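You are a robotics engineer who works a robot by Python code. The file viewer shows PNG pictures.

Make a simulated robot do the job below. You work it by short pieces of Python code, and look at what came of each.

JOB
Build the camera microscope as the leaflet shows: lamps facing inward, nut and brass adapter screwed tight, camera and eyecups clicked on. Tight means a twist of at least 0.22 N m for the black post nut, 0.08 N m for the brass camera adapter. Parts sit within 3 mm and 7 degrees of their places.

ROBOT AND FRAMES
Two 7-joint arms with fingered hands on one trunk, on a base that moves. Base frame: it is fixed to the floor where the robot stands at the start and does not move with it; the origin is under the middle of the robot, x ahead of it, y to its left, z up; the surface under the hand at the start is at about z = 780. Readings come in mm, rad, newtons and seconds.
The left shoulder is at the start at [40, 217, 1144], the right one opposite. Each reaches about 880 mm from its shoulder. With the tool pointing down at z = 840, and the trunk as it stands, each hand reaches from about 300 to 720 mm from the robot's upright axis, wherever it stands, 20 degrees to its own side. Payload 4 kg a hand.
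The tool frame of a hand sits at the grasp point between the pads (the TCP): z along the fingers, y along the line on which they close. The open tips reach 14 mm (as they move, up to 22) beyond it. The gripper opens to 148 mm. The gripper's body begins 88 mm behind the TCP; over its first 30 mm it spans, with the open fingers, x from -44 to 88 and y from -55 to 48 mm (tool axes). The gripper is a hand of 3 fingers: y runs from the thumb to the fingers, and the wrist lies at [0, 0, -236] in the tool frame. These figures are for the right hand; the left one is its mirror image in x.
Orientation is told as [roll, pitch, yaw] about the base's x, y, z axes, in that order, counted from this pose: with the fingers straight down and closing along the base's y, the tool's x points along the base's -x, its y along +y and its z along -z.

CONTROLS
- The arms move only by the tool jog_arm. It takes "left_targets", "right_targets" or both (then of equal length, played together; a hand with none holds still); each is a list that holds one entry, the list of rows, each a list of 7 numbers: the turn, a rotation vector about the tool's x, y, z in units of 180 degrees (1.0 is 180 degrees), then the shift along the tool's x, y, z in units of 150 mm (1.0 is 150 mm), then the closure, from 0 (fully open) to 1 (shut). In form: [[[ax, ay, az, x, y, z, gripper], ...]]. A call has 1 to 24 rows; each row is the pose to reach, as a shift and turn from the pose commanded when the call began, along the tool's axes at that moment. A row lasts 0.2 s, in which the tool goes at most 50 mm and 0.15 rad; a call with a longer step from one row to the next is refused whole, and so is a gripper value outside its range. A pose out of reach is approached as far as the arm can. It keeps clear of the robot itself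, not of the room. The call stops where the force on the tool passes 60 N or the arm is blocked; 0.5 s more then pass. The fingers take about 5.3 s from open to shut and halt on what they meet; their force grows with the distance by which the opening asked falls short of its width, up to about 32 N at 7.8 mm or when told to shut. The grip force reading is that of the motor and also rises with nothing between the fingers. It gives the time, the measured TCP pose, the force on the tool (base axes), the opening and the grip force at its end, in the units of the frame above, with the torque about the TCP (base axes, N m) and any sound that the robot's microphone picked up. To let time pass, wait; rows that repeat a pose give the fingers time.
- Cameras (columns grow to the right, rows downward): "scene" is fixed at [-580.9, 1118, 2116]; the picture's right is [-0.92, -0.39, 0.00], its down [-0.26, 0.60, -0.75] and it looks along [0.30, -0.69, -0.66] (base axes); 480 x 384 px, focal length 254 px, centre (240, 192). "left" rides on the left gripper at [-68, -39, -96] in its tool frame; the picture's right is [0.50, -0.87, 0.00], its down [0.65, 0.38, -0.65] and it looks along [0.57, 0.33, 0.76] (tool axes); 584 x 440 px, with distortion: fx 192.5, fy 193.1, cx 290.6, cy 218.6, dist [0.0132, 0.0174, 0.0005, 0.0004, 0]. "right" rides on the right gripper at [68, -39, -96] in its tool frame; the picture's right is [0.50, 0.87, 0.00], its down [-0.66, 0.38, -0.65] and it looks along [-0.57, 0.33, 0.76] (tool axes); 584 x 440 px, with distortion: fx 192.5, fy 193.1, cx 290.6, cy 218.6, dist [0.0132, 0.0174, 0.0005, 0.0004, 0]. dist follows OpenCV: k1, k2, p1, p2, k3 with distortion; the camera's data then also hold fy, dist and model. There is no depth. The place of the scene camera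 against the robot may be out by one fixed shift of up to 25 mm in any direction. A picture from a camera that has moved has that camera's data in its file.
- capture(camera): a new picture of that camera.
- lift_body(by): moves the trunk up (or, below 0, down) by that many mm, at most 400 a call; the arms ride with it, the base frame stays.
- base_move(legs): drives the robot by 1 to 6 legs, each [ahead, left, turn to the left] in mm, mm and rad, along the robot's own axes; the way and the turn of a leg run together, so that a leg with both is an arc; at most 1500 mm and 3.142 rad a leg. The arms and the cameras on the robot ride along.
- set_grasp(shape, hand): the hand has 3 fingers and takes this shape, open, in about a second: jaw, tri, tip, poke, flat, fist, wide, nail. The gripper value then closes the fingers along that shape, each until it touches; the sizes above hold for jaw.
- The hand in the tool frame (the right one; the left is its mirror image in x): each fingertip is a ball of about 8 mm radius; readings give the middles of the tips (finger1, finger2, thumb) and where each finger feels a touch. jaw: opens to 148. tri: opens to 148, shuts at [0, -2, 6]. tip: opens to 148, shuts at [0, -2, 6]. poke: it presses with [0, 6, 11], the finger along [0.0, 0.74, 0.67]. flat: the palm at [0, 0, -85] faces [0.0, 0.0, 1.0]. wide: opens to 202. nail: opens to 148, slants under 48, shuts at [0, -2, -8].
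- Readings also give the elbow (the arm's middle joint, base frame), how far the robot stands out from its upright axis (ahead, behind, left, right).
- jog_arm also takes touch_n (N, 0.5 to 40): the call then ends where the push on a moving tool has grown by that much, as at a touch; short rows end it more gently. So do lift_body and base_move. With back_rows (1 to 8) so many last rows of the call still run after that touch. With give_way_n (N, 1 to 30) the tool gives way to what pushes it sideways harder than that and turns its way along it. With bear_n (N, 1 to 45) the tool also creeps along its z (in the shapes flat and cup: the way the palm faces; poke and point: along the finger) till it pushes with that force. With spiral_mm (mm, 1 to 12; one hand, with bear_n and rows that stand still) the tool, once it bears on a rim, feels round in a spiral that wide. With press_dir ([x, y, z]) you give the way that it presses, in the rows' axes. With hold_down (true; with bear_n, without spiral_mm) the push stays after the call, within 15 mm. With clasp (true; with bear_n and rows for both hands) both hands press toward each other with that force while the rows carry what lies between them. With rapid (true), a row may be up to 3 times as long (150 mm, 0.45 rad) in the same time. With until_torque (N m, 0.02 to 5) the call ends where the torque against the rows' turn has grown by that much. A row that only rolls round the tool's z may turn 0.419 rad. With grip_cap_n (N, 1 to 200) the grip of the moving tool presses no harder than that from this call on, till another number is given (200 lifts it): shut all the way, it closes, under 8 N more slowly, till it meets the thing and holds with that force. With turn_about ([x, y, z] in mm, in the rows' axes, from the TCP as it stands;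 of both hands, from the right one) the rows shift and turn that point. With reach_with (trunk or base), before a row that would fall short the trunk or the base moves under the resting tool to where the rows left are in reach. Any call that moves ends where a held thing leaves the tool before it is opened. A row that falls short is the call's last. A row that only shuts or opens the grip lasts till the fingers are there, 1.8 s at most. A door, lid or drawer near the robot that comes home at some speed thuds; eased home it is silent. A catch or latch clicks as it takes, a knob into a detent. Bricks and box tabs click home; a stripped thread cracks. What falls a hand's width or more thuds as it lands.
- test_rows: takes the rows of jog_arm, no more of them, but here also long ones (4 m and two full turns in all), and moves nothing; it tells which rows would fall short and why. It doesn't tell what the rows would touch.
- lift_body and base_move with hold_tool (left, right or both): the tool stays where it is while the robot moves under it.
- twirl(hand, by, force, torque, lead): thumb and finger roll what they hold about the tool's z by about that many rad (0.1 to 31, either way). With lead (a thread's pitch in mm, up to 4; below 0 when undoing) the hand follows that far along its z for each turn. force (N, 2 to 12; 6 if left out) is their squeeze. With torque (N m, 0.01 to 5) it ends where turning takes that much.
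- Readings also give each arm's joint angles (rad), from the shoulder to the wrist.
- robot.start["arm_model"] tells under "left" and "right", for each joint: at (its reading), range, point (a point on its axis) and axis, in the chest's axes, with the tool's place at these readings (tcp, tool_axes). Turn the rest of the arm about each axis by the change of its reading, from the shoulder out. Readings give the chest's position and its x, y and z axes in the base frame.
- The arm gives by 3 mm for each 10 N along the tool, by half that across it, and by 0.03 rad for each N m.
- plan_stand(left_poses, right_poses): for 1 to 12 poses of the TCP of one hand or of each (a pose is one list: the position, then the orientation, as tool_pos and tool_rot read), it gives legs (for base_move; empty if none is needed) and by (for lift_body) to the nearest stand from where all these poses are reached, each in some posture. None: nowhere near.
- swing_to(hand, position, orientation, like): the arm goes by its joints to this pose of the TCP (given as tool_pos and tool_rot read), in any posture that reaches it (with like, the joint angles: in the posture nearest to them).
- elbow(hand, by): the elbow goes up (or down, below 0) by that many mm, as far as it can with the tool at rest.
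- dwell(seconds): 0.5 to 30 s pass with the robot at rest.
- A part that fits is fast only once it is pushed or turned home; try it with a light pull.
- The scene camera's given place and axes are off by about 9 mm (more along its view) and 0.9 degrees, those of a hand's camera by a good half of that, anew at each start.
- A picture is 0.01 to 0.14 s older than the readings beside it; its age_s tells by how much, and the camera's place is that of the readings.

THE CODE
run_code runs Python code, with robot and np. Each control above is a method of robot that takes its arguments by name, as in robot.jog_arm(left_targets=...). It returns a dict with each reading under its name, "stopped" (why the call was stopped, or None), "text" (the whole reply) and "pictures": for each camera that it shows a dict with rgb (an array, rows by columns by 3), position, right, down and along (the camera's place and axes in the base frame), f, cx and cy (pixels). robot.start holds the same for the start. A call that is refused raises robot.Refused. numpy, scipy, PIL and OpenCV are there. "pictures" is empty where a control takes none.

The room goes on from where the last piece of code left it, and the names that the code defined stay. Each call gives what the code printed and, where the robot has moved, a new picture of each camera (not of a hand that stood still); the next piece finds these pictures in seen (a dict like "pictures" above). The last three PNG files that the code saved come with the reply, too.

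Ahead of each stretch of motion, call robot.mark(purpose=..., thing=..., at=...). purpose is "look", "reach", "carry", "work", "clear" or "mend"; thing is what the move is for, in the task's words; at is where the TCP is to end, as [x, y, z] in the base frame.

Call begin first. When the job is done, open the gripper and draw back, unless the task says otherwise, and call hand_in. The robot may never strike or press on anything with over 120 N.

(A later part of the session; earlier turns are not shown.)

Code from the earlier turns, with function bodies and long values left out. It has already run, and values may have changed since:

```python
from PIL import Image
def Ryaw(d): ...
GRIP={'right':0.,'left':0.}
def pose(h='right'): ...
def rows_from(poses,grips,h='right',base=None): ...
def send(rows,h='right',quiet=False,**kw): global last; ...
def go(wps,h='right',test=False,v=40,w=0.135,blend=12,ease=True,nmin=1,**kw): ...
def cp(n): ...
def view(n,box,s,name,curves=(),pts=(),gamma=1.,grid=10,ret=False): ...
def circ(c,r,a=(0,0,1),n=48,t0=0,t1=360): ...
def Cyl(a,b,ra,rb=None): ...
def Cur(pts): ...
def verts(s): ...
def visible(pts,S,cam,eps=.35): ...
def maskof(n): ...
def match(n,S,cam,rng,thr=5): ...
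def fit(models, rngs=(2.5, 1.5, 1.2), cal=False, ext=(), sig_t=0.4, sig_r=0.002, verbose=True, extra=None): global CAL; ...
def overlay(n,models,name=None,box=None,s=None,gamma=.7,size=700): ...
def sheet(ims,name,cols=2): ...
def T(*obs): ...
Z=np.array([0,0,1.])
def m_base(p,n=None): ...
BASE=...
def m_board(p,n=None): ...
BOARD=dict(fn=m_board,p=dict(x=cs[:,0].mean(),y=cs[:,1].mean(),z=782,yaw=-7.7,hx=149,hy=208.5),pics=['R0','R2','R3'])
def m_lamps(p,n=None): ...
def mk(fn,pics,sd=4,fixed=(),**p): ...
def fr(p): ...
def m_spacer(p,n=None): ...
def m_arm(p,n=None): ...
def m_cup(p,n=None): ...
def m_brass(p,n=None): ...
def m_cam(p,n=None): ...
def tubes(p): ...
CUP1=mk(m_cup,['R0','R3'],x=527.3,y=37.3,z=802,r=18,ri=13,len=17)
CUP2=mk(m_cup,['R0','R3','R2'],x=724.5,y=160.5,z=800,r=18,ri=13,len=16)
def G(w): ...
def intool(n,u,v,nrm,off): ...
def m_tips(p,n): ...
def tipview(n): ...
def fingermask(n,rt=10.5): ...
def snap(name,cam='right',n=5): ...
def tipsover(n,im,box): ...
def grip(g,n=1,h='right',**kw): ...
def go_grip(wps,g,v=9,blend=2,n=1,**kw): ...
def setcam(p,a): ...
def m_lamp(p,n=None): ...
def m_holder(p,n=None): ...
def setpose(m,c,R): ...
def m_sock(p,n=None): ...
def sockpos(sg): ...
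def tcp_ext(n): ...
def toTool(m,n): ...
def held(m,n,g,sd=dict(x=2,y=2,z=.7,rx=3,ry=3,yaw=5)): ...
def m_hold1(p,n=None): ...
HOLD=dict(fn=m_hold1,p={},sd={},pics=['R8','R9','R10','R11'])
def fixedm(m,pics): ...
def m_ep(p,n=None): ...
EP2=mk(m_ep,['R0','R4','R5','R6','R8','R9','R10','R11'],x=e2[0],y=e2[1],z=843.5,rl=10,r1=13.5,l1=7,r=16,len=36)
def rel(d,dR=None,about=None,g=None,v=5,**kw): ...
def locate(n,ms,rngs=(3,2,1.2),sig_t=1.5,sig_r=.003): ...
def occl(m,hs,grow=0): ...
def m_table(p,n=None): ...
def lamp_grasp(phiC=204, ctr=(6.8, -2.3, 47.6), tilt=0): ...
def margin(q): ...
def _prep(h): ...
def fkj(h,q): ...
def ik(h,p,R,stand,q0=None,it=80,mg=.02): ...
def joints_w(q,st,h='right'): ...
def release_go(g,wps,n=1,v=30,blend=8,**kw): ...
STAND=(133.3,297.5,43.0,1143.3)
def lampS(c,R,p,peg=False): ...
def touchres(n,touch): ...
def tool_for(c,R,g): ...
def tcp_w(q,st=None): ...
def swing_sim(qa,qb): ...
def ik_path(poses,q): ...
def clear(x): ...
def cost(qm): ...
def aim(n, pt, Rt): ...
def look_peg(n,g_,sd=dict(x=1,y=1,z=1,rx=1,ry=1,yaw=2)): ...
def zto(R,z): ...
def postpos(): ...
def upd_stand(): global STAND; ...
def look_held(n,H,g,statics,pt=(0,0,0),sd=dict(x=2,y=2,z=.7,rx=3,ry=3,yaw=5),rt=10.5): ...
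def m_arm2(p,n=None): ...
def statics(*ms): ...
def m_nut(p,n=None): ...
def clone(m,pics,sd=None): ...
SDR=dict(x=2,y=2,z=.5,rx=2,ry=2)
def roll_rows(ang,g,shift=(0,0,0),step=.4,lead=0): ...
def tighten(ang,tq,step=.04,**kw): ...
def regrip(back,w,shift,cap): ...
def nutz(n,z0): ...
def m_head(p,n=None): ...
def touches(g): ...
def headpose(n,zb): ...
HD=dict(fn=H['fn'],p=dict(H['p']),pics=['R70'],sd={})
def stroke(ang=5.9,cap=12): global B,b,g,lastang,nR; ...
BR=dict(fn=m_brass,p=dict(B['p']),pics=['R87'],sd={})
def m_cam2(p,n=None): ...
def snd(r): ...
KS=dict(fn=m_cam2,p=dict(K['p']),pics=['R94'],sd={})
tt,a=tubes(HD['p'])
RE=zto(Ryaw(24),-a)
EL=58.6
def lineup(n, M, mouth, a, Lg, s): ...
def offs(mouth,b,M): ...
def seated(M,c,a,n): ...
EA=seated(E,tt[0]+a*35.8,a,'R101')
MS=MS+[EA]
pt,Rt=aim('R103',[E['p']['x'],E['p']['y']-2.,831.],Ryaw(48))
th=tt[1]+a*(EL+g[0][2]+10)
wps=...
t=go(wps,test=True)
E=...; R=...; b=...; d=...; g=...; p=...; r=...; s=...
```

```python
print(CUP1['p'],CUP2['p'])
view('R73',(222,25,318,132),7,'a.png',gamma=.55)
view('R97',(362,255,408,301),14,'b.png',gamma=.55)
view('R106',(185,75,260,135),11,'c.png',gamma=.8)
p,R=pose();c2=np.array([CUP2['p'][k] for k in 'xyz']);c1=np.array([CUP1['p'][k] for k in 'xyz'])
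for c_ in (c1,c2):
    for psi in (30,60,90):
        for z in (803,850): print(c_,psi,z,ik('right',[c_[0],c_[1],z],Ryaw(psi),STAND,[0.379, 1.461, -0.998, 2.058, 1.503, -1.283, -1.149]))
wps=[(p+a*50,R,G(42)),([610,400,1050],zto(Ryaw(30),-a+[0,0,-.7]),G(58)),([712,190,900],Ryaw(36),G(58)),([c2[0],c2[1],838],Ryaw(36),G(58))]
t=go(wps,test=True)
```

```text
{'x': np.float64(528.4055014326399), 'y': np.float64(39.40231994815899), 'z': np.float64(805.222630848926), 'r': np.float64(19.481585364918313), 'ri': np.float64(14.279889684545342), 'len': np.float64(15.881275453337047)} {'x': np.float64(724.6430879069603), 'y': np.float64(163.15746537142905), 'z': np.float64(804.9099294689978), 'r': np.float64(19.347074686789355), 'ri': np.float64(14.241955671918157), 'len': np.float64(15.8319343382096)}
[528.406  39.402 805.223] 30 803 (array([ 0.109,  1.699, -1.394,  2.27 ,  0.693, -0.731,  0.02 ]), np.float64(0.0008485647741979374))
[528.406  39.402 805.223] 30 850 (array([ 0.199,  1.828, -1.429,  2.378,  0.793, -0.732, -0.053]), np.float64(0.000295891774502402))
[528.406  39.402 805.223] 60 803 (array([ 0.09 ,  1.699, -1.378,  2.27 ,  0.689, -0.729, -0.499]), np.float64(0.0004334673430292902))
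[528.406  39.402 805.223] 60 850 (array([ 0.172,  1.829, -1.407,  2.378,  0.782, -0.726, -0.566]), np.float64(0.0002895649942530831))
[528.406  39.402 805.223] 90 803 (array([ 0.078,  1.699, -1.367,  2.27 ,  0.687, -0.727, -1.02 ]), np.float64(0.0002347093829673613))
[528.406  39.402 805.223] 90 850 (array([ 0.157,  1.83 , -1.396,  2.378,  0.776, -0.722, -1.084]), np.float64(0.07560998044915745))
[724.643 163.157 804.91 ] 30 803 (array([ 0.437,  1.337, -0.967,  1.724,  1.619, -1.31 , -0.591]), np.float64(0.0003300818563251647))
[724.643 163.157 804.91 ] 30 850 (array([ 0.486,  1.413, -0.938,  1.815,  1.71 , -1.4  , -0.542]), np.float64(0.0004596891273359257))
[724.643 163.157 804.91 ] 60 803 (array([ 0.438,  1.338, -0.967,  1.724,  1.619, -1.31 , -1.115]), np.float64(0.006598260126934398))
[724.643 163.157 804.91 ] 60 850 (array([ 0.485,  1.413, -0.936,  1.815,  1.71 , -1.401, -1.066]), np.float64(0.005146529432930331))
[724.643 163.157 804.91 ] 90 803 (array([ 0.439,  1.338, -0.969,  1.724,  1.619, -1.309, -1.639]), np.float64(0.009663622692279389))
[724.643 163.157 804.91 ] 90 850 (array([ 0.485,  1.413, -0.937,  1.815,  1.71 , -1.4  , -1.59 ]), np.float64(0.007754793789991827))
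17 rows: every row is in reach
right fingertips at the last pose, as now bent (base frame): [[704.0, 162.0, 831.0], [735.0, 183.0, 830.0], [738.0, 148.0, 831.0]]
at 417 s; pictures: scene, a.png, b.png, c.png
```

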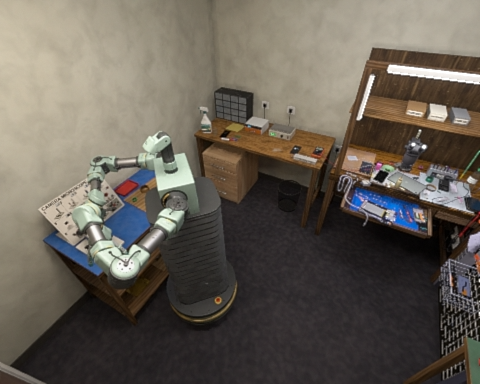

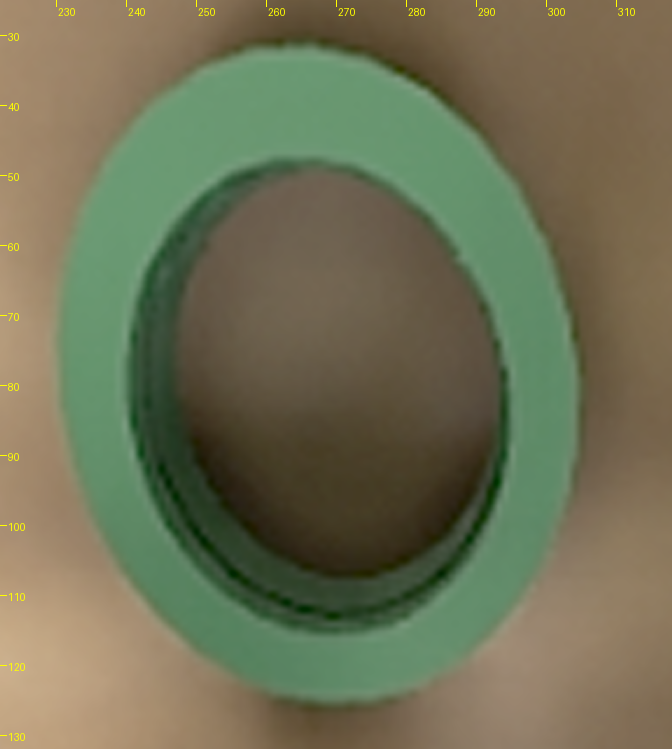

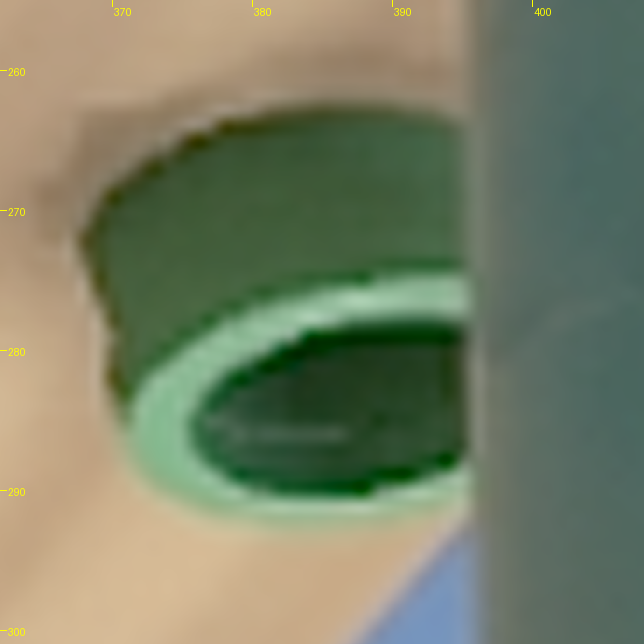

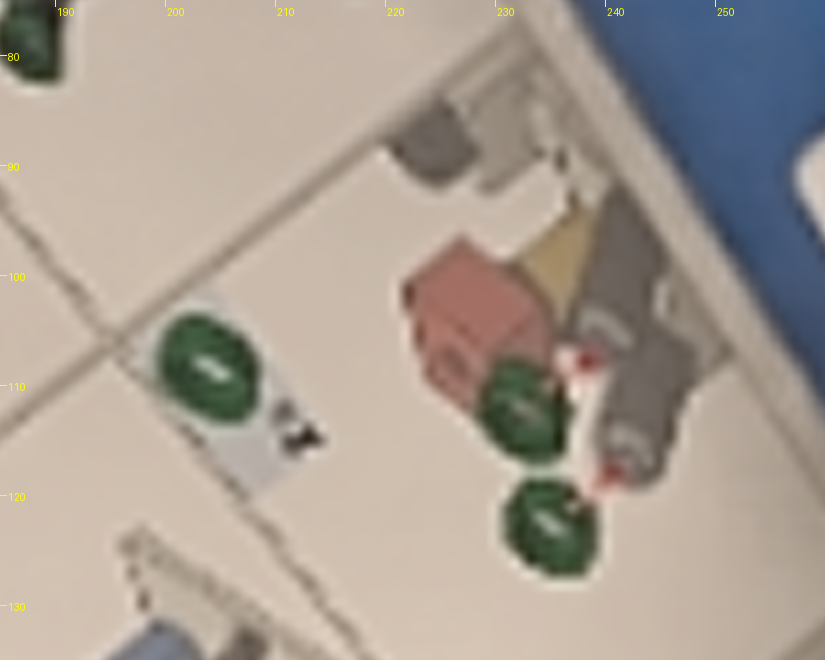

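```python
EB=seated(E,tt[1]+a*35.8,a,'R108');MS=MS+[EB]
robot.mark(purpose='clear',thing='second eyepiece',at=[float(x) for x in wps[0][0]])
r=release_go(G(42),wps[:1],v=12);snd(r)
snap('R109')
if not r['stopped']:
    robot.mark(purpose='reach',thing='first eyecup',at=[float(c2[0]),float(c2[1]),804.5])
    r=go(wps[1:],v=40,blend=25)
    snap('R110')
locate('R109',[occl(m,[o for o in MS if o is not m and o is not BASE]) for m in MS if m is not EA and m is not EB])
for M in (EA,EB):
    k=clone(M,['R109'],dict(x=2,y=2,z=2,rx=2,ry=2));k=occl(k,[EB] if M is EA else []);fit([k],rngs=(3,2,1.2));print(fr(k['p'])[0]-fr(M['p'])[0])
overlay('R109',[EB,occl(EA,[EB]),occl(HD,[EA,EB,KS,BR]),KS],'a.png')
locate('R110',[CUP1,CUP2,BOARD,HOLD])
C=clone(CUP2,['R110'],dict(x=2,y=2,z=.3,len=2));fit([C],rngs=(3,2,1.2));print(tcp_ext('R110')[0])
overlay('R110',[C],'b.png')
```

```text
t 420.4 stop: None | pos [554.9, 555.7, 1065.1] rot deg [-16.27 -25.67  27.62] | F [-0.1, 0.6, 0.4] T [-0.03, 0.0, 0.04] | w 40.7 gf 0.1 
  tips [[24.4, 14.3, 6.1], [-26.0, 13.9, 5.6], [0.0, -29.9, 6.3]] q [1.719, 0.267, -1.737, 1.948, 2.199, -2.313, 1.26]
  > right joints allow a turn about the tool's z of: [2.094, -4.538]
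[]
t 424.5 stop: None | pos [727.7, 161.1, 838.3] rot deg [ 0.29 -0.06 36.21] | F [-0.3, 0.2, 0.1] T [-0.04, -0.01, 0.0] | w 56.6 gf 0.0 
  tips [[32.1, 18.9, 5.9], [-32.7, 17.9, 5.9], [-0.4, -36.4, 6.2]] q [0.745, 1.421, -1.278, 1.789, 1.681, -1.271, -0.686]
  > right joints allow a turn about the tool's z of: [3.665, -2.269]
R109 [-1.579  1.493 -0.4  ] [-0.034 -0.184 -0.089]
<lambda>  | R109:321/0.30
<lambda>  | R109:60/0.28
<lambda>  | R109:30/0.40
<lambda>  | R109:98/0.16
<lambda>  | R109:169/0.36
<lambda>  | R109:115/0.28
<lambda>  | R109:132/0.29
<lambda>  | 
<lambda> x=577.4±0.4, y=615.3±0.5, z=1034.0±0.4, rx=-2.2±0.5, ry=-30.3±0.4 | R109:178/0.18
[-1.007 -0.178 -0.005]
<lambda> x=571.4±0.3, y=553.8±0.1, z=1033.6±0.3, rx=-3.1±0.4, ry=-30.0±0.3 | R109:195/0.21
[-0.233 -0.105 -0.13 ]
R110 [ 0.18   0.613 -0.966] [ 0.134  0.182 -0.059]
m_cup  | 
m_cup  | R110:129/0.20
m_board  | R110:39/0.11
m_hold1  | 
m_cup x=724.6±0.1, y=163.0±0.1, z=805.3±0.2, len=13.9±0.3 | R110:129/0.11
[727.88  161.713 837.334]
at 424 s; pictures: scene, right, a.png, b.png
```

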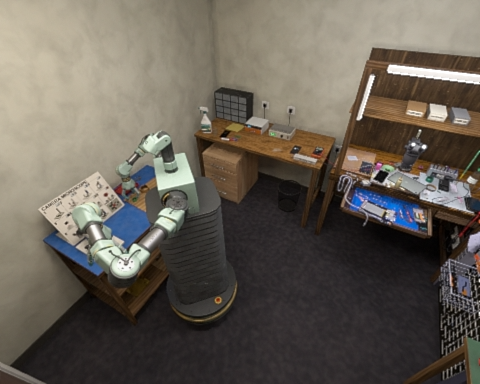

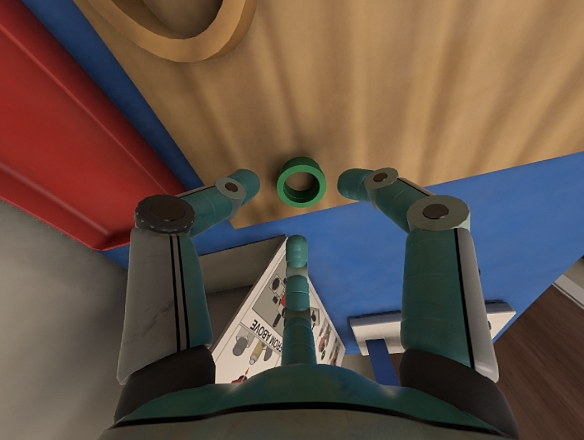

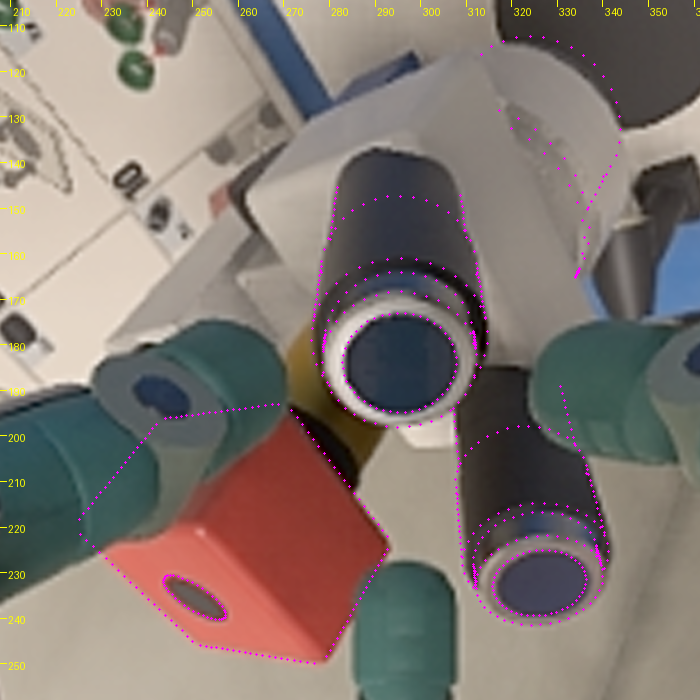

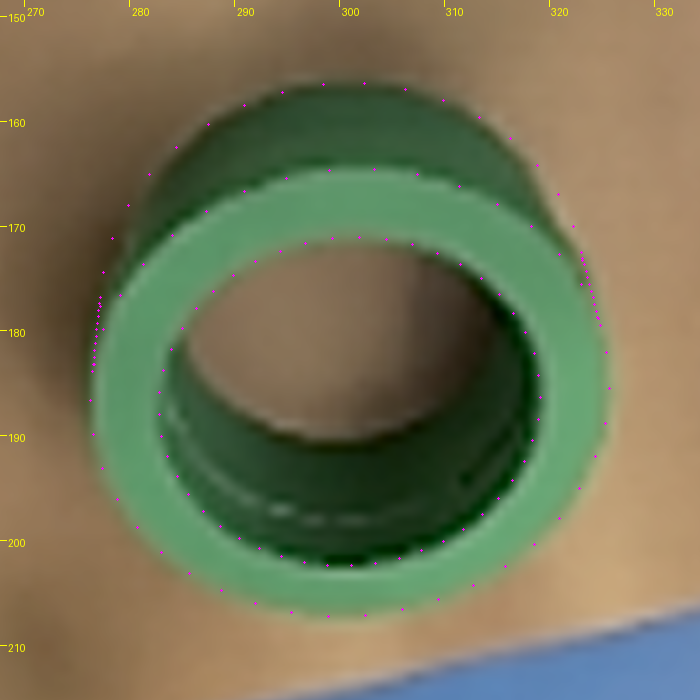

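```python
def m_cup2(p,n=None):
    c,R,L=fr(p); S=[Cyl(L(0,0,-p['l1']),c,p['r']),Cyl(L(0,0,-p['len']),L(0,0,-p['l1']+.3),p['r2']),Cur(circ(c,p['ri'],R@Z))]
    if n is not None and p.get('inner',1):
        # far lower inner edge, seen through the hole: slide its points along their rays up to the top plane
        o=np.array(cp(n)['position']);az=R@Z;v=c-o;v-=az*(v@az);v/=np.linalg.norm(v);w=np.cross(az,v)
        th_=np.radians(np.linspace(-55,55,24));P=L(0,0,-p['len'])+p['ri2']*(np.cos(th_)[:,None]*v+np.sin(th_)[:,None]*w)
        k=((c+az*.5-o)@az)/((P-o)@az);S.append(Cur(o+(P-o)*k[:,None]))
    return S
pp=dict(l1=5.,r2=17.7,len=18.2,ri2=13.8)
C2=dict(fn=m_cup2,p=dict(CUP2['p'],**pp),pics=list(CUP2['pics'])+['R88','R96','R97','R110'],sd=dict(x=1,y=1,z=.5,r=.5,ri=.5,l1=1.5,r2=1,len=.5,ri2=.5));fit([C2],rngs=(2,1.2,1))
C1=dict(fn=m_cup2,p=dict(CUP1['p'],**pp),pics=list(CUP1['pics'])+['R88','R96','R103'],sd=dict(x=1,y=1,z=.5,r=.5,ri=.5,l1=1.5,r2=1,len=.5,ri2=.5));fit([C1],rngs=(2,1.2,1))
overlay('R110',[C2],'a.png');overlay('R96',[C2],'b.png');overlay('R103',[C1],'c.png')
```

```text
m_cup2 x=724.5±0.0, y=163.1±0.1, z=805.1±0.1, r=19.4±0.0, ri=14.3±0.0, l1=1.1±0.3, r2=17.9±0.1, len=18.0±0.2, ri2=13.9±0.2 | R0:179/0.11 R3:191/0.10 R2:58/0.10 R88:194/0.20 R96:193/0.19 R97:175/0.21 R110:180/0.10
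m_cup2 x=528.4±0.0, y=39.4±0.0, z=805.2±0.1, r=19.6±0.0, ri=14.3±0.1, l1=2.8±0.2, r2=18.0±0.1, len=17.8±0.2, ri2=13.7±0.1 | R0:187/0.10 R3:152/0.10 R88:190/0.10 R96:186/0.11 R103:166/0.10
at 424 s; pictures: a.png, b.png, c.png
```

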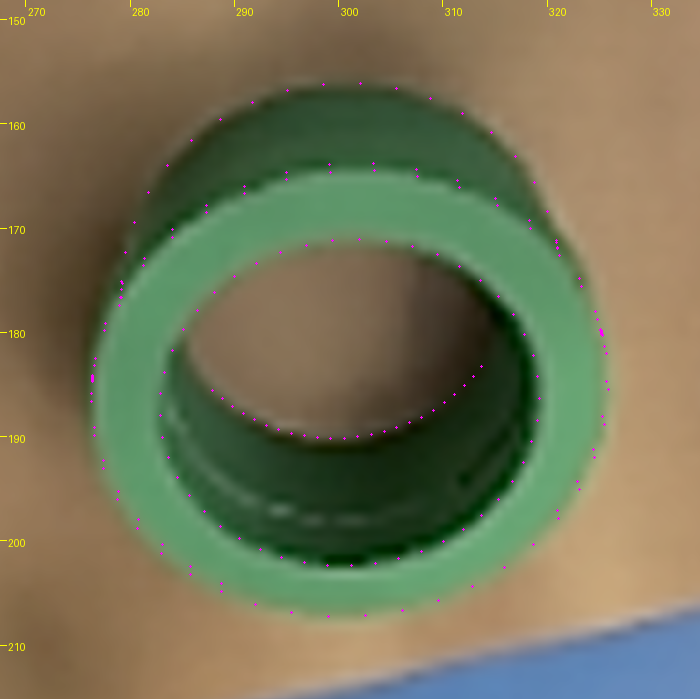

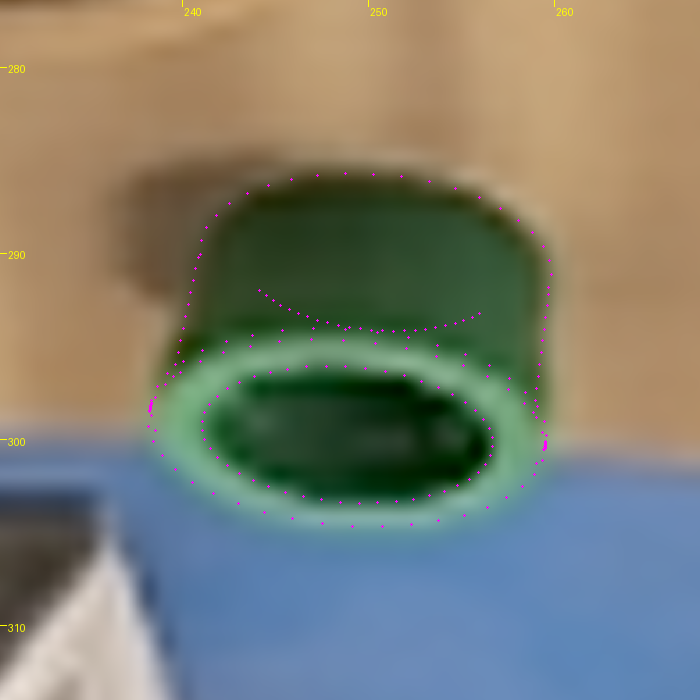

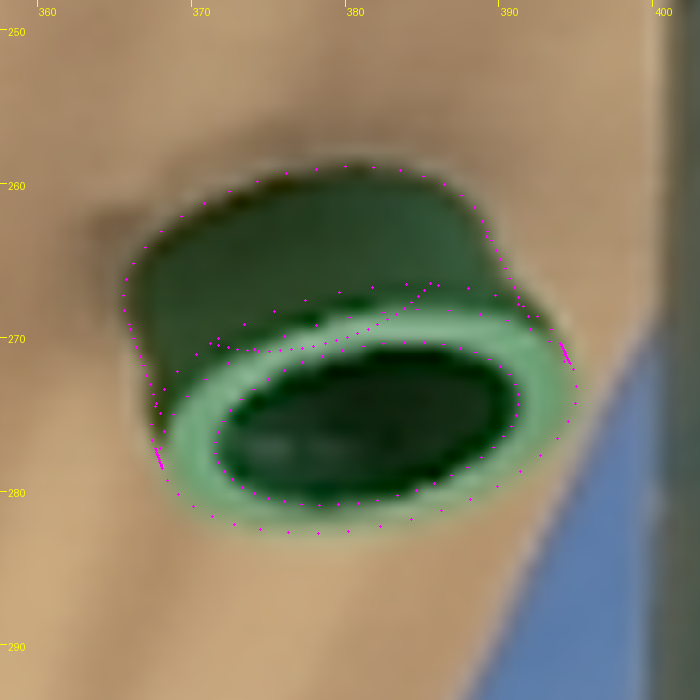

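```python
for M in (C1,C2): M['p'].update(r=19.5,ri=14.3,l1=2.5,r2=18.,len=18.,ri2=13.8)
C1['p']['inner']=0
pt,Rt=aim('R110',[C2['p']['x'],C2['p']['y'],805.],Ryaw(36))
r=go([(pt+[0,0,16],Rt,G(50)),(pt,Rt,G(50))],v=5,blend=4,touch_n=4)
snap('R111');locate('R111',[C2,BOARD,HOLD]);C=clone(C2,['R111'],dict(x=2,y=2,z=.3));fit([C],rngs=(3,2,1.2));t=tcp_ext('R111')[0];print(t)
d=np.array([C['p']['x'],C['p']['y'],804.])-t;print(d)
if np.linalg.norm(d)<4.5:
    p,R=pose();gs=[GRIP['right'],1,1] if np.linalg.norm(d)>2 else [1,1]
    r=send(rows_from([(p+d*.85,R)]*len(gs),gs),grip_cap_n=7.5)
    snap('R112');locate('R112',[C2,BOARD,HOLD]);C=clone(C2,['R112'],dict(x=2,y=2,z=.5,rx=3,ry=3));C['p'].update(rx=0,ry=0,yaw=0);fit([C],rngs=(3,2,1.2));g=toTool(C,'R112');print(g)
    overlay('R112',[C],'a.png')
p,R=pose();CL=18.
TA=fr(EA['p'])[0]+[-.7,0,-.2];TB=fr(EB['p'])[0]+[-.2,0,-.1]
th=TA+a*(CL+g[0][2]+10)
wps=[(p+[0,0,30],R,None),([690,250,950],Ryaw(34),None),([590,450,1085],zto(Ryaw(28),-a+[0,0,-.4]),None),(th+a*45,RE,None),(th,RE,None)]
t=go(wps,test=True);print(th)
```

```text
t 426.8 stop: None | pos [722.7, 164.7, 804.8] rot deg [-0.23 -0.06 36.27] | F [-0.2, -0.2, 0.0] T [-0.03, -0.01, -0.01] | w 50.6 gf 0.0 
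  tips [[29.2, 16.8, 5.7], [-29.5, 17.3, 6.3], [-0.5, -32.0, 5.3]] q [0.696, 1.367, -1.299, 1.745, 1.606, -1.208, -0.679]
  > right joints allow a turn about the tool's z of: [3.665, -2.269]
R111 [-0.31   0.109 -0.499] [ 0.145  0.217 -0.052]
m_cup2  | R111:171/0.12
m_board  | R111:35/0.10
m_hold1  | 
m_cup2 x=724.5±0.1, y=163.1±0.1, z=805.2±0.1 | R111:171/0.11
[722.39  164.809 804.301]
[ 2.134 -1.714 -0.301]
t 428.4 stop: None | pos [724.0, 162.2, 804.1] rot deg [-0.23 -0.06 36.27] | F [0.9, -0.5, -0.2] T [0.02, -0.01, -0.01] | w 34.2 gf 7.8 
  tips [[19.8, 10.7, 5.2], [-21.2, 11.8, 5.3], [0.0, -23.2, 4.3]] q [0.696, 1.365, -1.297, 1.735, 1.609, -1.206, -0.689]
  > right_mean force: [0.19, -0.24, 0.15]
  > right_touch: [[14.6, 9.5, 3.9], [-16.2, 9.5, 3.3], [-0.7, -18.0, 3.9]]
  > right joints allow a turn about the tool's z of: [3.665, -2.269]
camera place differs by [-0.266 -4.601  1.084]
R112 [ 0.525  2.025 -0.691] [ 0.059  0.134 -0.054]
m_cup2  | R112:58/0.39
m_board  | R112:33/0.09
m_hold1  | 
m_cup2 x=724.5±0.2, y=161.7±0.3, z=805.0±0.4, rx=0.2±0.5, ry=-2.2±0.9 | R112:58/0.46
(array([ 1.489, -2.077, -1.615]), array([[-0.806, -0.591,  0.034],
       [-0.59 ,  0.807,  0.019],
       [-0.038, -0.005, -0.999]]))
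19 rows: every row is in reach
right fingertips at the last pose, as now bent (base frame): [[550.0, 620.0, 1039.0], [582.0, 638.0, 1057.0], [577.0, 598.0, 1056.0]]
[ 564.56   616.844 1056.701]
at 428 s; pictures: scene, right, a.png
```

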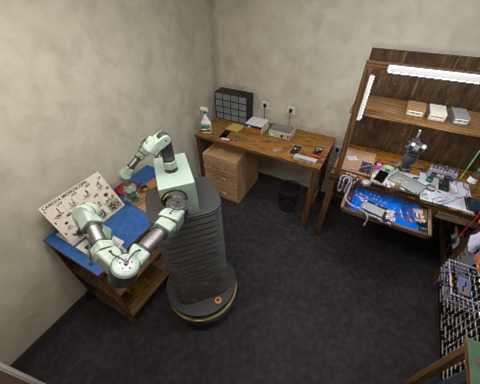

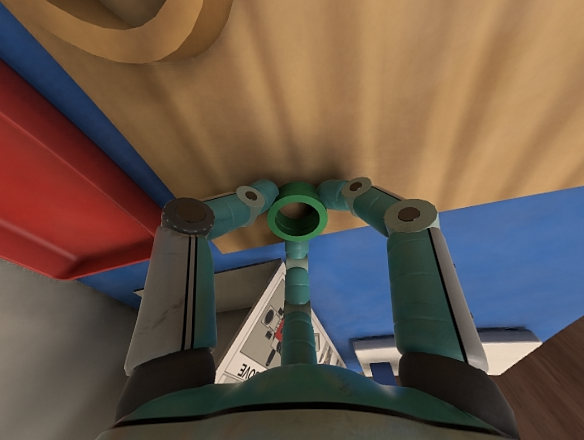

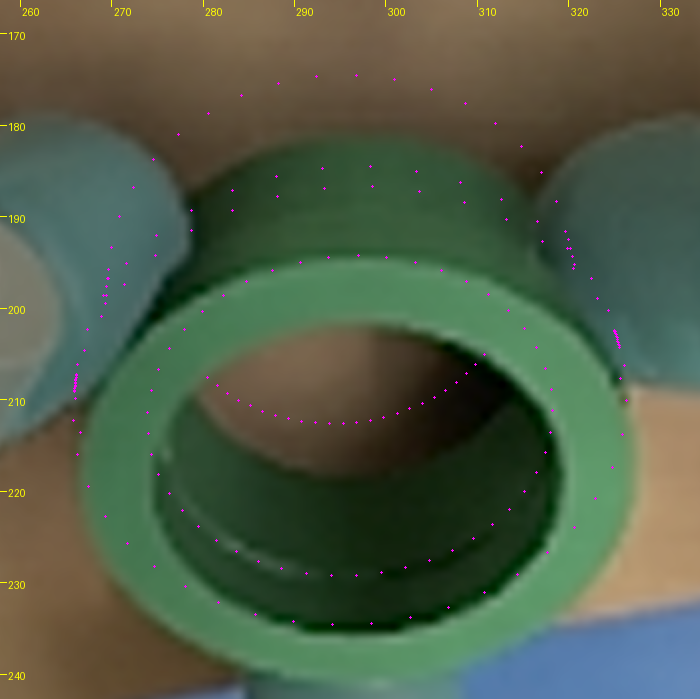

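```python
SDC=dict(x=2,y=2,z=1.5,rx=3,ry=3)
g=(np.array([-.8,.2,-1.8]),pose()[1].T)
C=held(C,'R112',g,SDC);fit([C],rngs=(3,2,1.2));g=toTool(C,'R112');print(g)
overlay('R112',[C],'b.png')
robot.mark(purpose='carry',thing='first eyecup',at=[float(x) for x in TA+a*8])
r=go(wps[:1],v=9)
if not r['stopped'] and r['right_grip_width']>28:
    r=go(wps[1:],v=38,blend=18)
    C['p']['inner']=0
    C,g,b=look_held('R113',C,g,MS,(0,0,-CL),sd=SDC);d,s=offs(TA,b,C)
    k=occl(clone(EA,['R113'],dict(x=1.5,y=1.5,z=1.5)),[C]);fit([k],rngs=(2,1.2));print(fr(k['p'])[0]-TA)
    overlay('R113',[C,k,occl(KS,[C]),occl(EB,[C])],'a.png')
```

```text
m_cup2 x=725.3±0.1, y=164.6±0.2, z=808.5±0.2, rx=0.6±0.3, ry=-0.2±0.3 | R112:113/0.09
(array([-0.834, -0.217, -5.087]), array([[-0.806, -0.592,  0.009],
       [-0.592,  0.806, -0.008],
       [-0.003, -0.012, -1.   ]]))
t 430.2 stop: None | pos [723.3, 163.9, 833.8] rot deg [-0.23 -0.06 36.27] | F [0.6, -0.3, -0.3] T [0.03, 0.01, -0.01] | w 33.9 gf 6.9 
  tips [[19.5, 10.7, 4.7], [-21.2, 11.8, 5.3], [0.0, -23.2, 4.3]] q [0.733, 1.412, -1.274, 1.796, 1.66, -1.276, -0.661]
  > right_touch: [[13.7, 9.2, 4.3], [-15.5, 9.1, 4.4], [-0.3, -17.0, 3.8]]
  > right joints allow a turn about the tool's z of: [3.665, -2.269]
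t 435.4 stop: None | pos [569.1, 620.8, 1055.7] rot deg [-16.27 -25.67  27.5 ] | F [-0.5, -1.0, 0.0] T [-0.01, -0.02, -0.02] | w 33.2 gf 7.4 
  tips [[20.1, 10.7, 4.9], [-21.2, 11.8, 5.3], [0.0, -23.2, 4.3]] q [1.623, 0.159, -1.66, 1.66, 2.117, -2.358, 1.107]
  > right_touch: [[15.3, 9.0, 3.5], [-16.2, 9.7, 4.4], [-0.3, -18.3, 4.5]]
  > right joints allow a turn about the tool's z of: [2.443, -4.363]
R113 [-2.023  0.876 -0.507] [-0.194 -0.036 -0.221]
<lambda>  | R113:177/0.22
<lambda>  | R113:48/0.29
<lambda>  | R113:58/0.27
<lambda>  | R113:70/0.27
<lambda>  | R113:69/0.37
<lambda>  | R113:160/0.48
<lambda>  | R113:88/0.33
<lambda>  | R113:18/0.71
<lambda>  | R113:126/0.37
<lambda>  | R113:196/0.35
m_cup2 x=565.3±0.2, y=622.6±0.1, z=1059.5±0.1, rx=-3.9±0.3, ry=-30.2±0.4 | R113:84/0.10
in hand [-0.85   0.333 -4.693] point [ 574.344  621.383 1044.015]
before mouth 10.8 lateral [-2.016 -5.32  -0.85 ] tilt deg [0.941 0.364 0.519]
<lambda> x=577.7±0.4, y=615.4±0.2, z=1034.2±0.4 | R113:127/0.13
[ 0.012 -0.12   0.402]
at 435 s; pictures: scene, right, b.png, a.png
```

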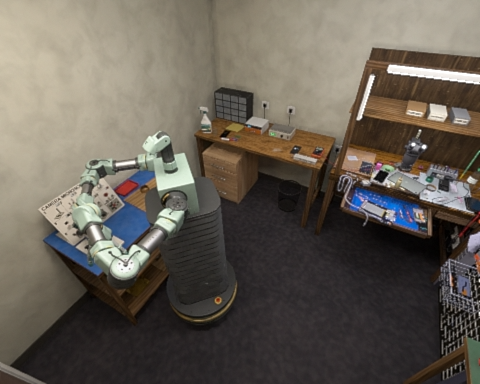

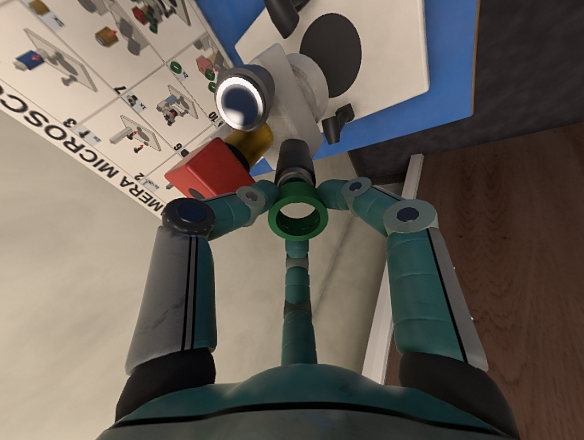

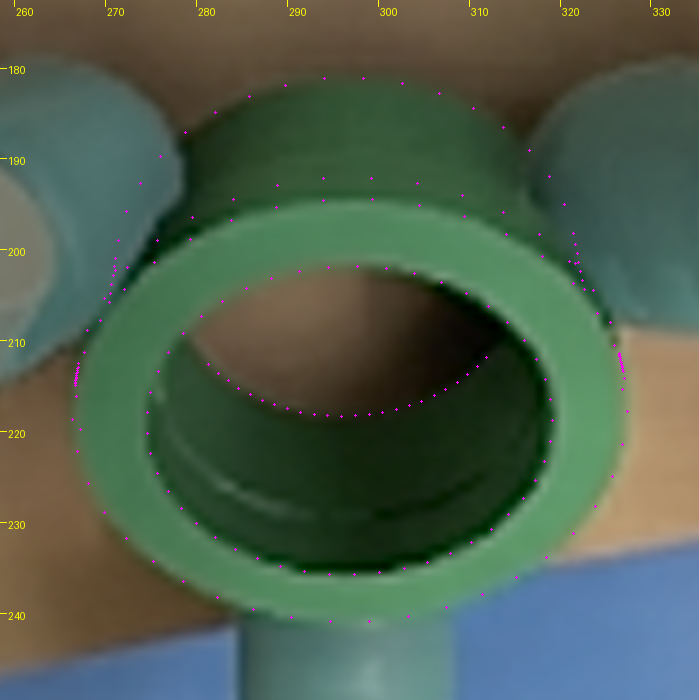

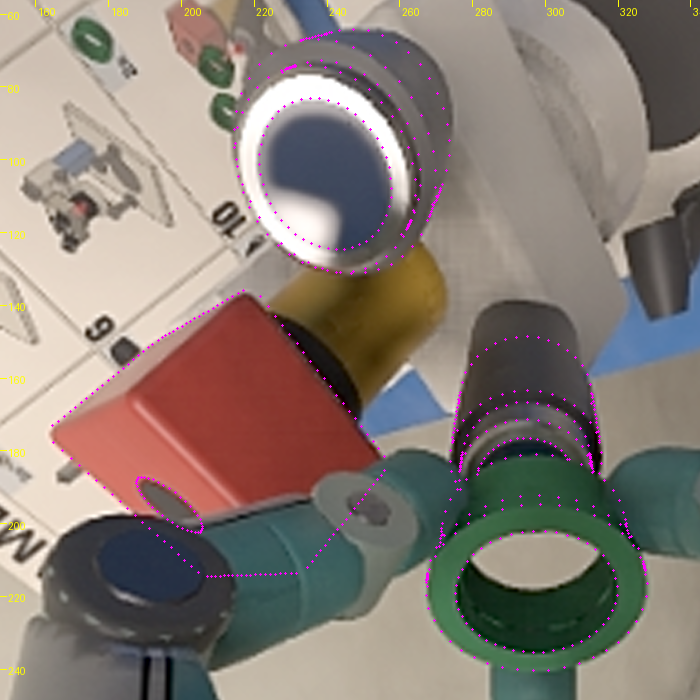

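```python
setpose(EA,TA+[0,-.05,.2],zto(np.eye(3),a));TA=fr(EA['p'])[0]
p1,R1=lineup('R113',C,TA,a,CL,2.5)
r=go([(p1-.12*d,R1,None)],v=3,touch_n=4)
C,g,b=look_held('R114',C,g,MS,(0,0,-CL),sd=SDC);d,s=offs(TA,b,C)
k=occl(clone(EA,['R114'],dict(x=1.5,y=1.5,z=1.5)),[C]);fit([k],rngs=(2,1.2));print(fr(k['p'])[0]-TA)
overlay('R114',[C,k],'a.png')
```

```text
t 436.8 stop: None | pos [569.8, 611.5, 1047.7] rot deg [-15.36 -25.67  27.56] | F [0.0, -0.4, -0.4] T [0.01, 0.01, 0.0] | w 33.2 gf 7.8 
  tips [[20.1, 10.7, 4.9], [-21.2, 11.8, 5.3], [0.0, -23.2, 4.3]] q [1.607, 0.192, -1.658, 1.709, 2.086, -2.344, 1.11]
  > right_touch: [[14.5, 9.1, 4.6], [-16.3, 8.6, 4.7], [0.4, -17.3, 4.2]]
  > right joints allow a turn about the tool's z of: [2.094, -4.363]
R114 [-0.181  1.46  -0.135] [-0.248 -0.128 -0.142]
<lambda>  | R114:198/0.30
<lambda>  | R114:54/0.25
<lambda>  | R114:48/0.45
<lambda>  | R114:54/0.15
<lambda>  | R114:100/0.35
<lambda>  | R114:158/0.38
<lambda>  | R114:81/0.30
<lambda>  | R114:34/0.27
<lambda>  | R114:33/0.11
<lambda>  | R114:191/0.24
m_cup2 x=567.8±0.2, y=613.8±0.1, z=1052.0±0.1, rx=-3.2±0.3, ry=-29.6±0.4 | R114:94/0.10
in hand [-0.824  0.331 -4.739] point [ 576.709  612.812 1036.335]
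before mouth 2.3 lateral [-0.193  2.78  -0.271] tilt deg [ 0.307 -0.203  0.188]
<lambda> x=577.5±0.6, y=615.1±0.3, z=1034.1±0.6 | R114:42/0.16
[-0.211 -0.326  0.081]
at 437 s; pictures: scene, right, a.png
```

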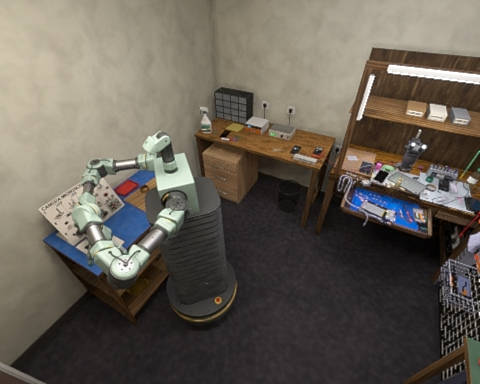

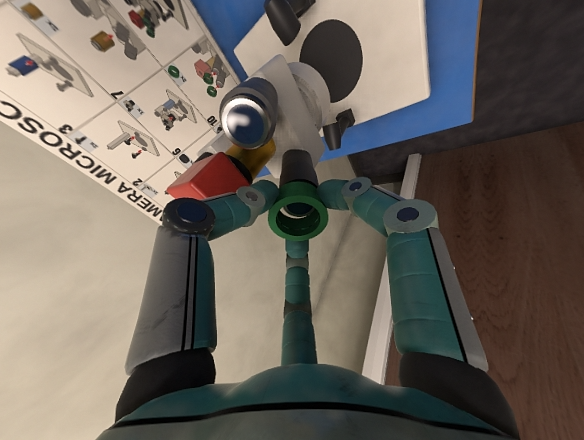

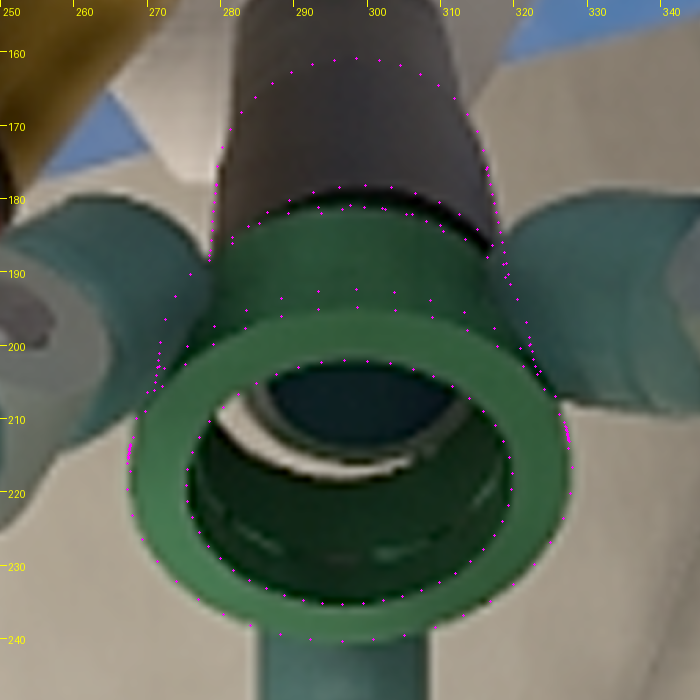

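```python
p,R=pose()
r=go([(p+d*.6-a*1.2,R,None)],v=1.2,touch_n=4)
C,g,b=look_held('R115',C,g,MS,(0,0,-CL),sd=SDC);d,s=offs(TA,b,C)
overlay('R115',[C,occl(EA,[C])],'a.png')
if np.linalg.norm(d)<1.8:
    robot.mark(purpose='work',thing='first eyecup',at=[float(x) for x in TA+a*5.3])
    p,R=pose()
    r=go([(p+d*.7-a*.5,R,None),(p+d*.7-a*(s+8+4),R,None)],v=1.5,blend=.5,touch_n=6);snd(r)
    C,g,b=look_held('R116',C,g,MS,(0,0,-CL),sd=SDC);d,s=offs(TA,b,C)
    overlay('R116',[C,occl(EA,[C])],'b.png')
```

```text
t 438.0 stop: None | pos [569.9, 614.3, 1046.8] rot deg [-15.01 -25.78  27.44] | F [0.4, 0.0, -0.5] T [0.0, 0.01, -0.01] | w 33.2 gf 7.5 
  tips [[20.1, 10.7, 4.9], [-21.2, 11.8, 5.3], [0.0, -23.2, 4.3]] q [1.602, 0.19, -1.651, 1.703, 2.079, -2.339, 1.103]
  > right_touch: [[15.0, 9.0, 4.1], [-16.4, 9.3, 4.3], [0.5, -18.7, 3.9]]
  > right joints allow a turn about the tool's z of: [2.094, -4.363]
R115 [-0.215  0.74   0.182] [-0.209  0.035 -0.192]
<lambda>  | R115:193/0.23
<lambda>  | R115:52/0.31
<lambda>  | R115:52/0.41
<lambda>  | R115:54/0.15
<lambda>  | R115:85/0.41
<lambda>  | R115:153/0.41
<lambda>  | R115:83/0.31
<lambda>  | R115:37/0.37
<lambda>  | R115:48/0.19
<lambda>  | R115:187/0.22
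m_cup2 x=567.9±0.2, y=615.9±0.1, z=1051.4±0.1, rx=-3.1±0.3, ry=-29.5±0.4 | R115:95/0.10
in hand [-0.815  0.328 -4.744] point [ 576.748  614.901 1035.742]
before mouth 1.9 lateral [-0.019  0.67  -0.049] tilt deg [ 0.183 -0.334  0.125]
t 441.1 stop: stopped in row 12 (right hand): the force on the tool changed by as much as was asked; the commanded pose now lies on the row's line, as far along as the tool got | pos [574.8, 614.2, 1039.8] rot deg [-15.01 -25.78  27.44] | F [-2.4, -0.2, 2.6] T [0.01, -0.02, 0.0] | w 33.6 gf 7.5 
  tips [[20.1, 10.7, 4.9], [-20.4, 11.9, 5.3], [0.0, -23.2, 4.3]] q [1.578, 0.201, -1.648, 1.691, 2.042, -2.33, 1.077]
  > right_touch: [[15.1, 9.0, 5.3], [-16.9, 9.0, 4.8], [0.0, -17.2, 4.9]]
  > right joints allow a turn about the tool's z of: [2.094, -4.363]
  > heard: snap
  > stopped in row 12 (right hand): the force on the tool changed by as much as was asked; the commanded pose now lies on the row's line, as far along as the tool got
['heard: snap']
camera place differs by [-2.979 -0.65   0.218]
R116 [ 0.468  0.763 -1.262] [-0.212 -0.018 -0.121]
<lambda>  | R116:182/0.23
<lambda>  | R116:51/0.30
<lambda>  | R116:40/0.34
<lambda>  | R116:56/0.19
<lambda>  | R116:78/0.38
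<lambda>  | R116:151/0.49
<lambda>  | R116:81/0.41
<lambda>  | R116:30/0.42
<lambda>  | R116:17/0.70
<lambda>  | R116:177/0.26
m_cup2 x=572.9±0.2, y=615.8±0.1, z=1043.3±0.2, rx=-3.2±0.4, ry=-30.0±0.4 | R116:81/0.10
in hand [-0.476  0.474 -5.337] point [ 581.831  614.809 1027.7  ]
before mouth -7.6 lateral [-0.381  0.288 -0.235] tilt deg [0.278 0.105 0.153]
at 441 s; pictures: scene, right, a.png, b.png
```

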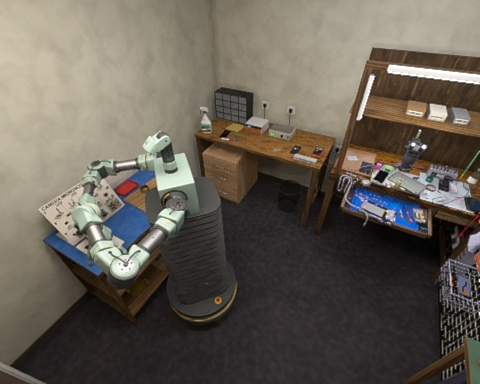

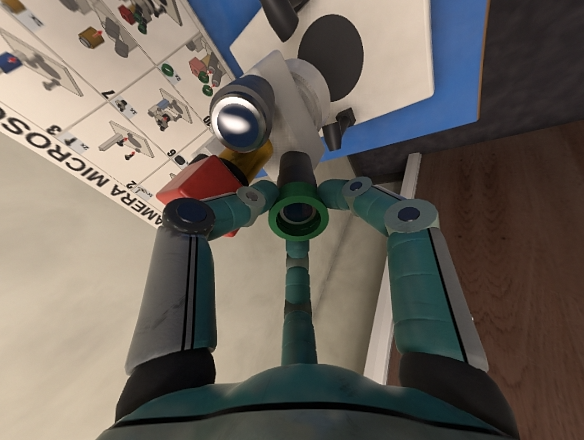

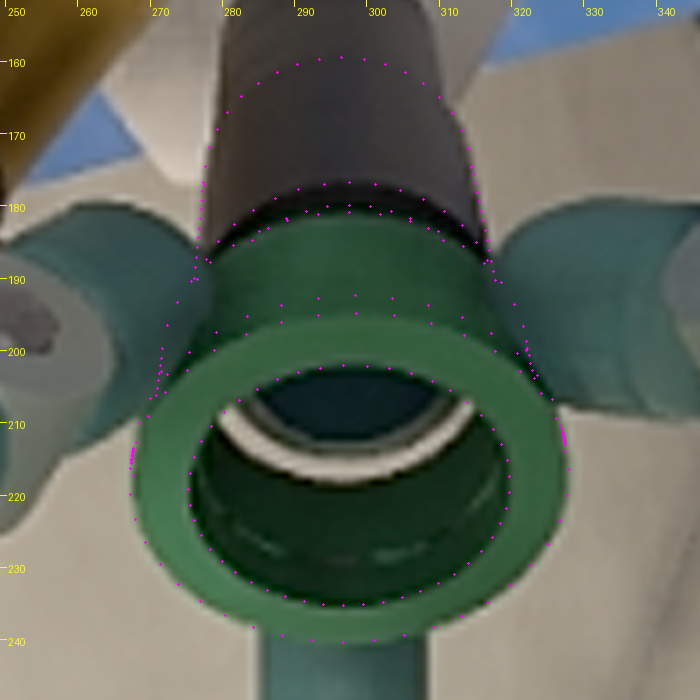

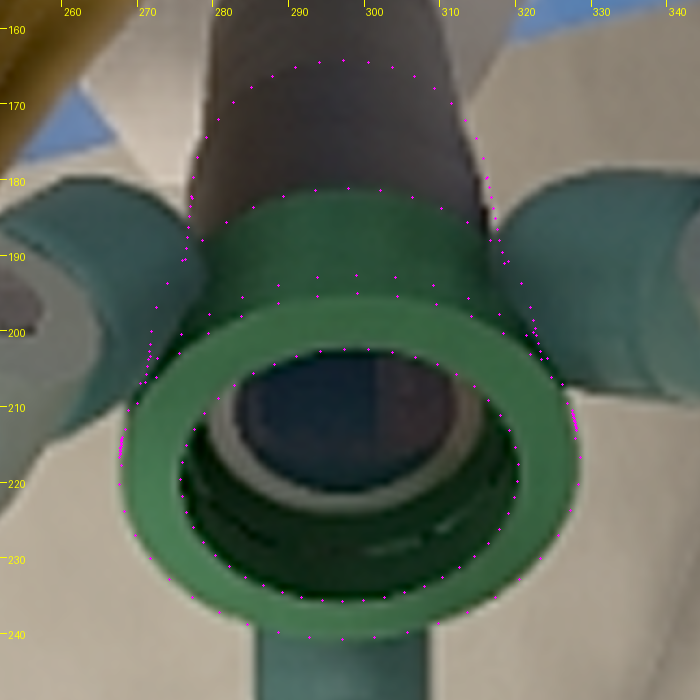

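```python
p,R=pose()
r=send(rows_from([(p+a*z,R) for z in (1.3,2.7,4,4)],[1]*4));snd(r)
C,g,b=look_held('R117',C,g,[m for m in MS if m is not EA],(0,0,-CL),sd=SDC);d,s=offs(TA,b,C)
def lens_in_cup(n,C,M):
    c,Rc,L=fr(C['p']);k=dict(fn=M['fn'],p=dict(M['p']),pics=[n],sd={});setpose(k,L(0,0,-10.2),Rc);return occl(k,[C])
a_=view('R116',(262,150,332,245),7,None,gamma=.6,ret=True);b_=view('R117',(262,150,332,245),7,None,gamma=.6,ret=True)
im=Image.new('RGB',(a_.width*2,a_.height));im.paste(a_,(0,0));im.paste(b_,(a_.width,0));im.save('a.png')
```

```text
t 442.4 stop: None | pos [575.1, 613.7, 1041.6] rot deg [-15.01 -25.67  27.44] | F [0.1, -0.3, -1.2] T [-0.01, 0.01, 0.03] | w 33.6 gf 7.4 
  tips [[20.1, 10.7, 4.9], [-20.4, 11.9, 5.3], [0.0, -23.2, 4.3]] q [1.588, 0.197, -1.651, 1.695, 2.053, -2.328, 1.082]
  > right_touch: [[15.2, 9.0, 4.0], [-15.2, 9.1, 4.0], [-0.2, -17.2, 4.3]]
  > right joints allow a turn about the tool's z of: [2.094, -4.363]
[]
R117 [-0.943  1.484 -0.759] [-0.183 -0.05  -0.121]
<lambda>  | R117:183/0.27
<lambda>  | R117:73/0.37
<lambda>  | R117:46/0.38
<lambda>  | R117:56/0.19
<lambda>  | R117:75/0.37
<lambda>  | R117:159/0.34
<lambda>  | R117:80/0.36
<lambda>  | R117:32/0.38
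<lambda>  | R117:177/0.25
m_cup2 x=572.1±0.2, y=616.0±0.1, z=1045.3±0.2, rx=-2.9±0.3, ry=-29.5±0.4 | R117:88/0.10
in hand [-0.625  0.347 -4.935] point [ 580.975  615.05  1029.682]
before mouth -5.4 lateral [-0.596  0.154 -0.351] tilt deg [ 0.024 -0.309  0.032]
at 442 s; pictures: scene, a.png
```

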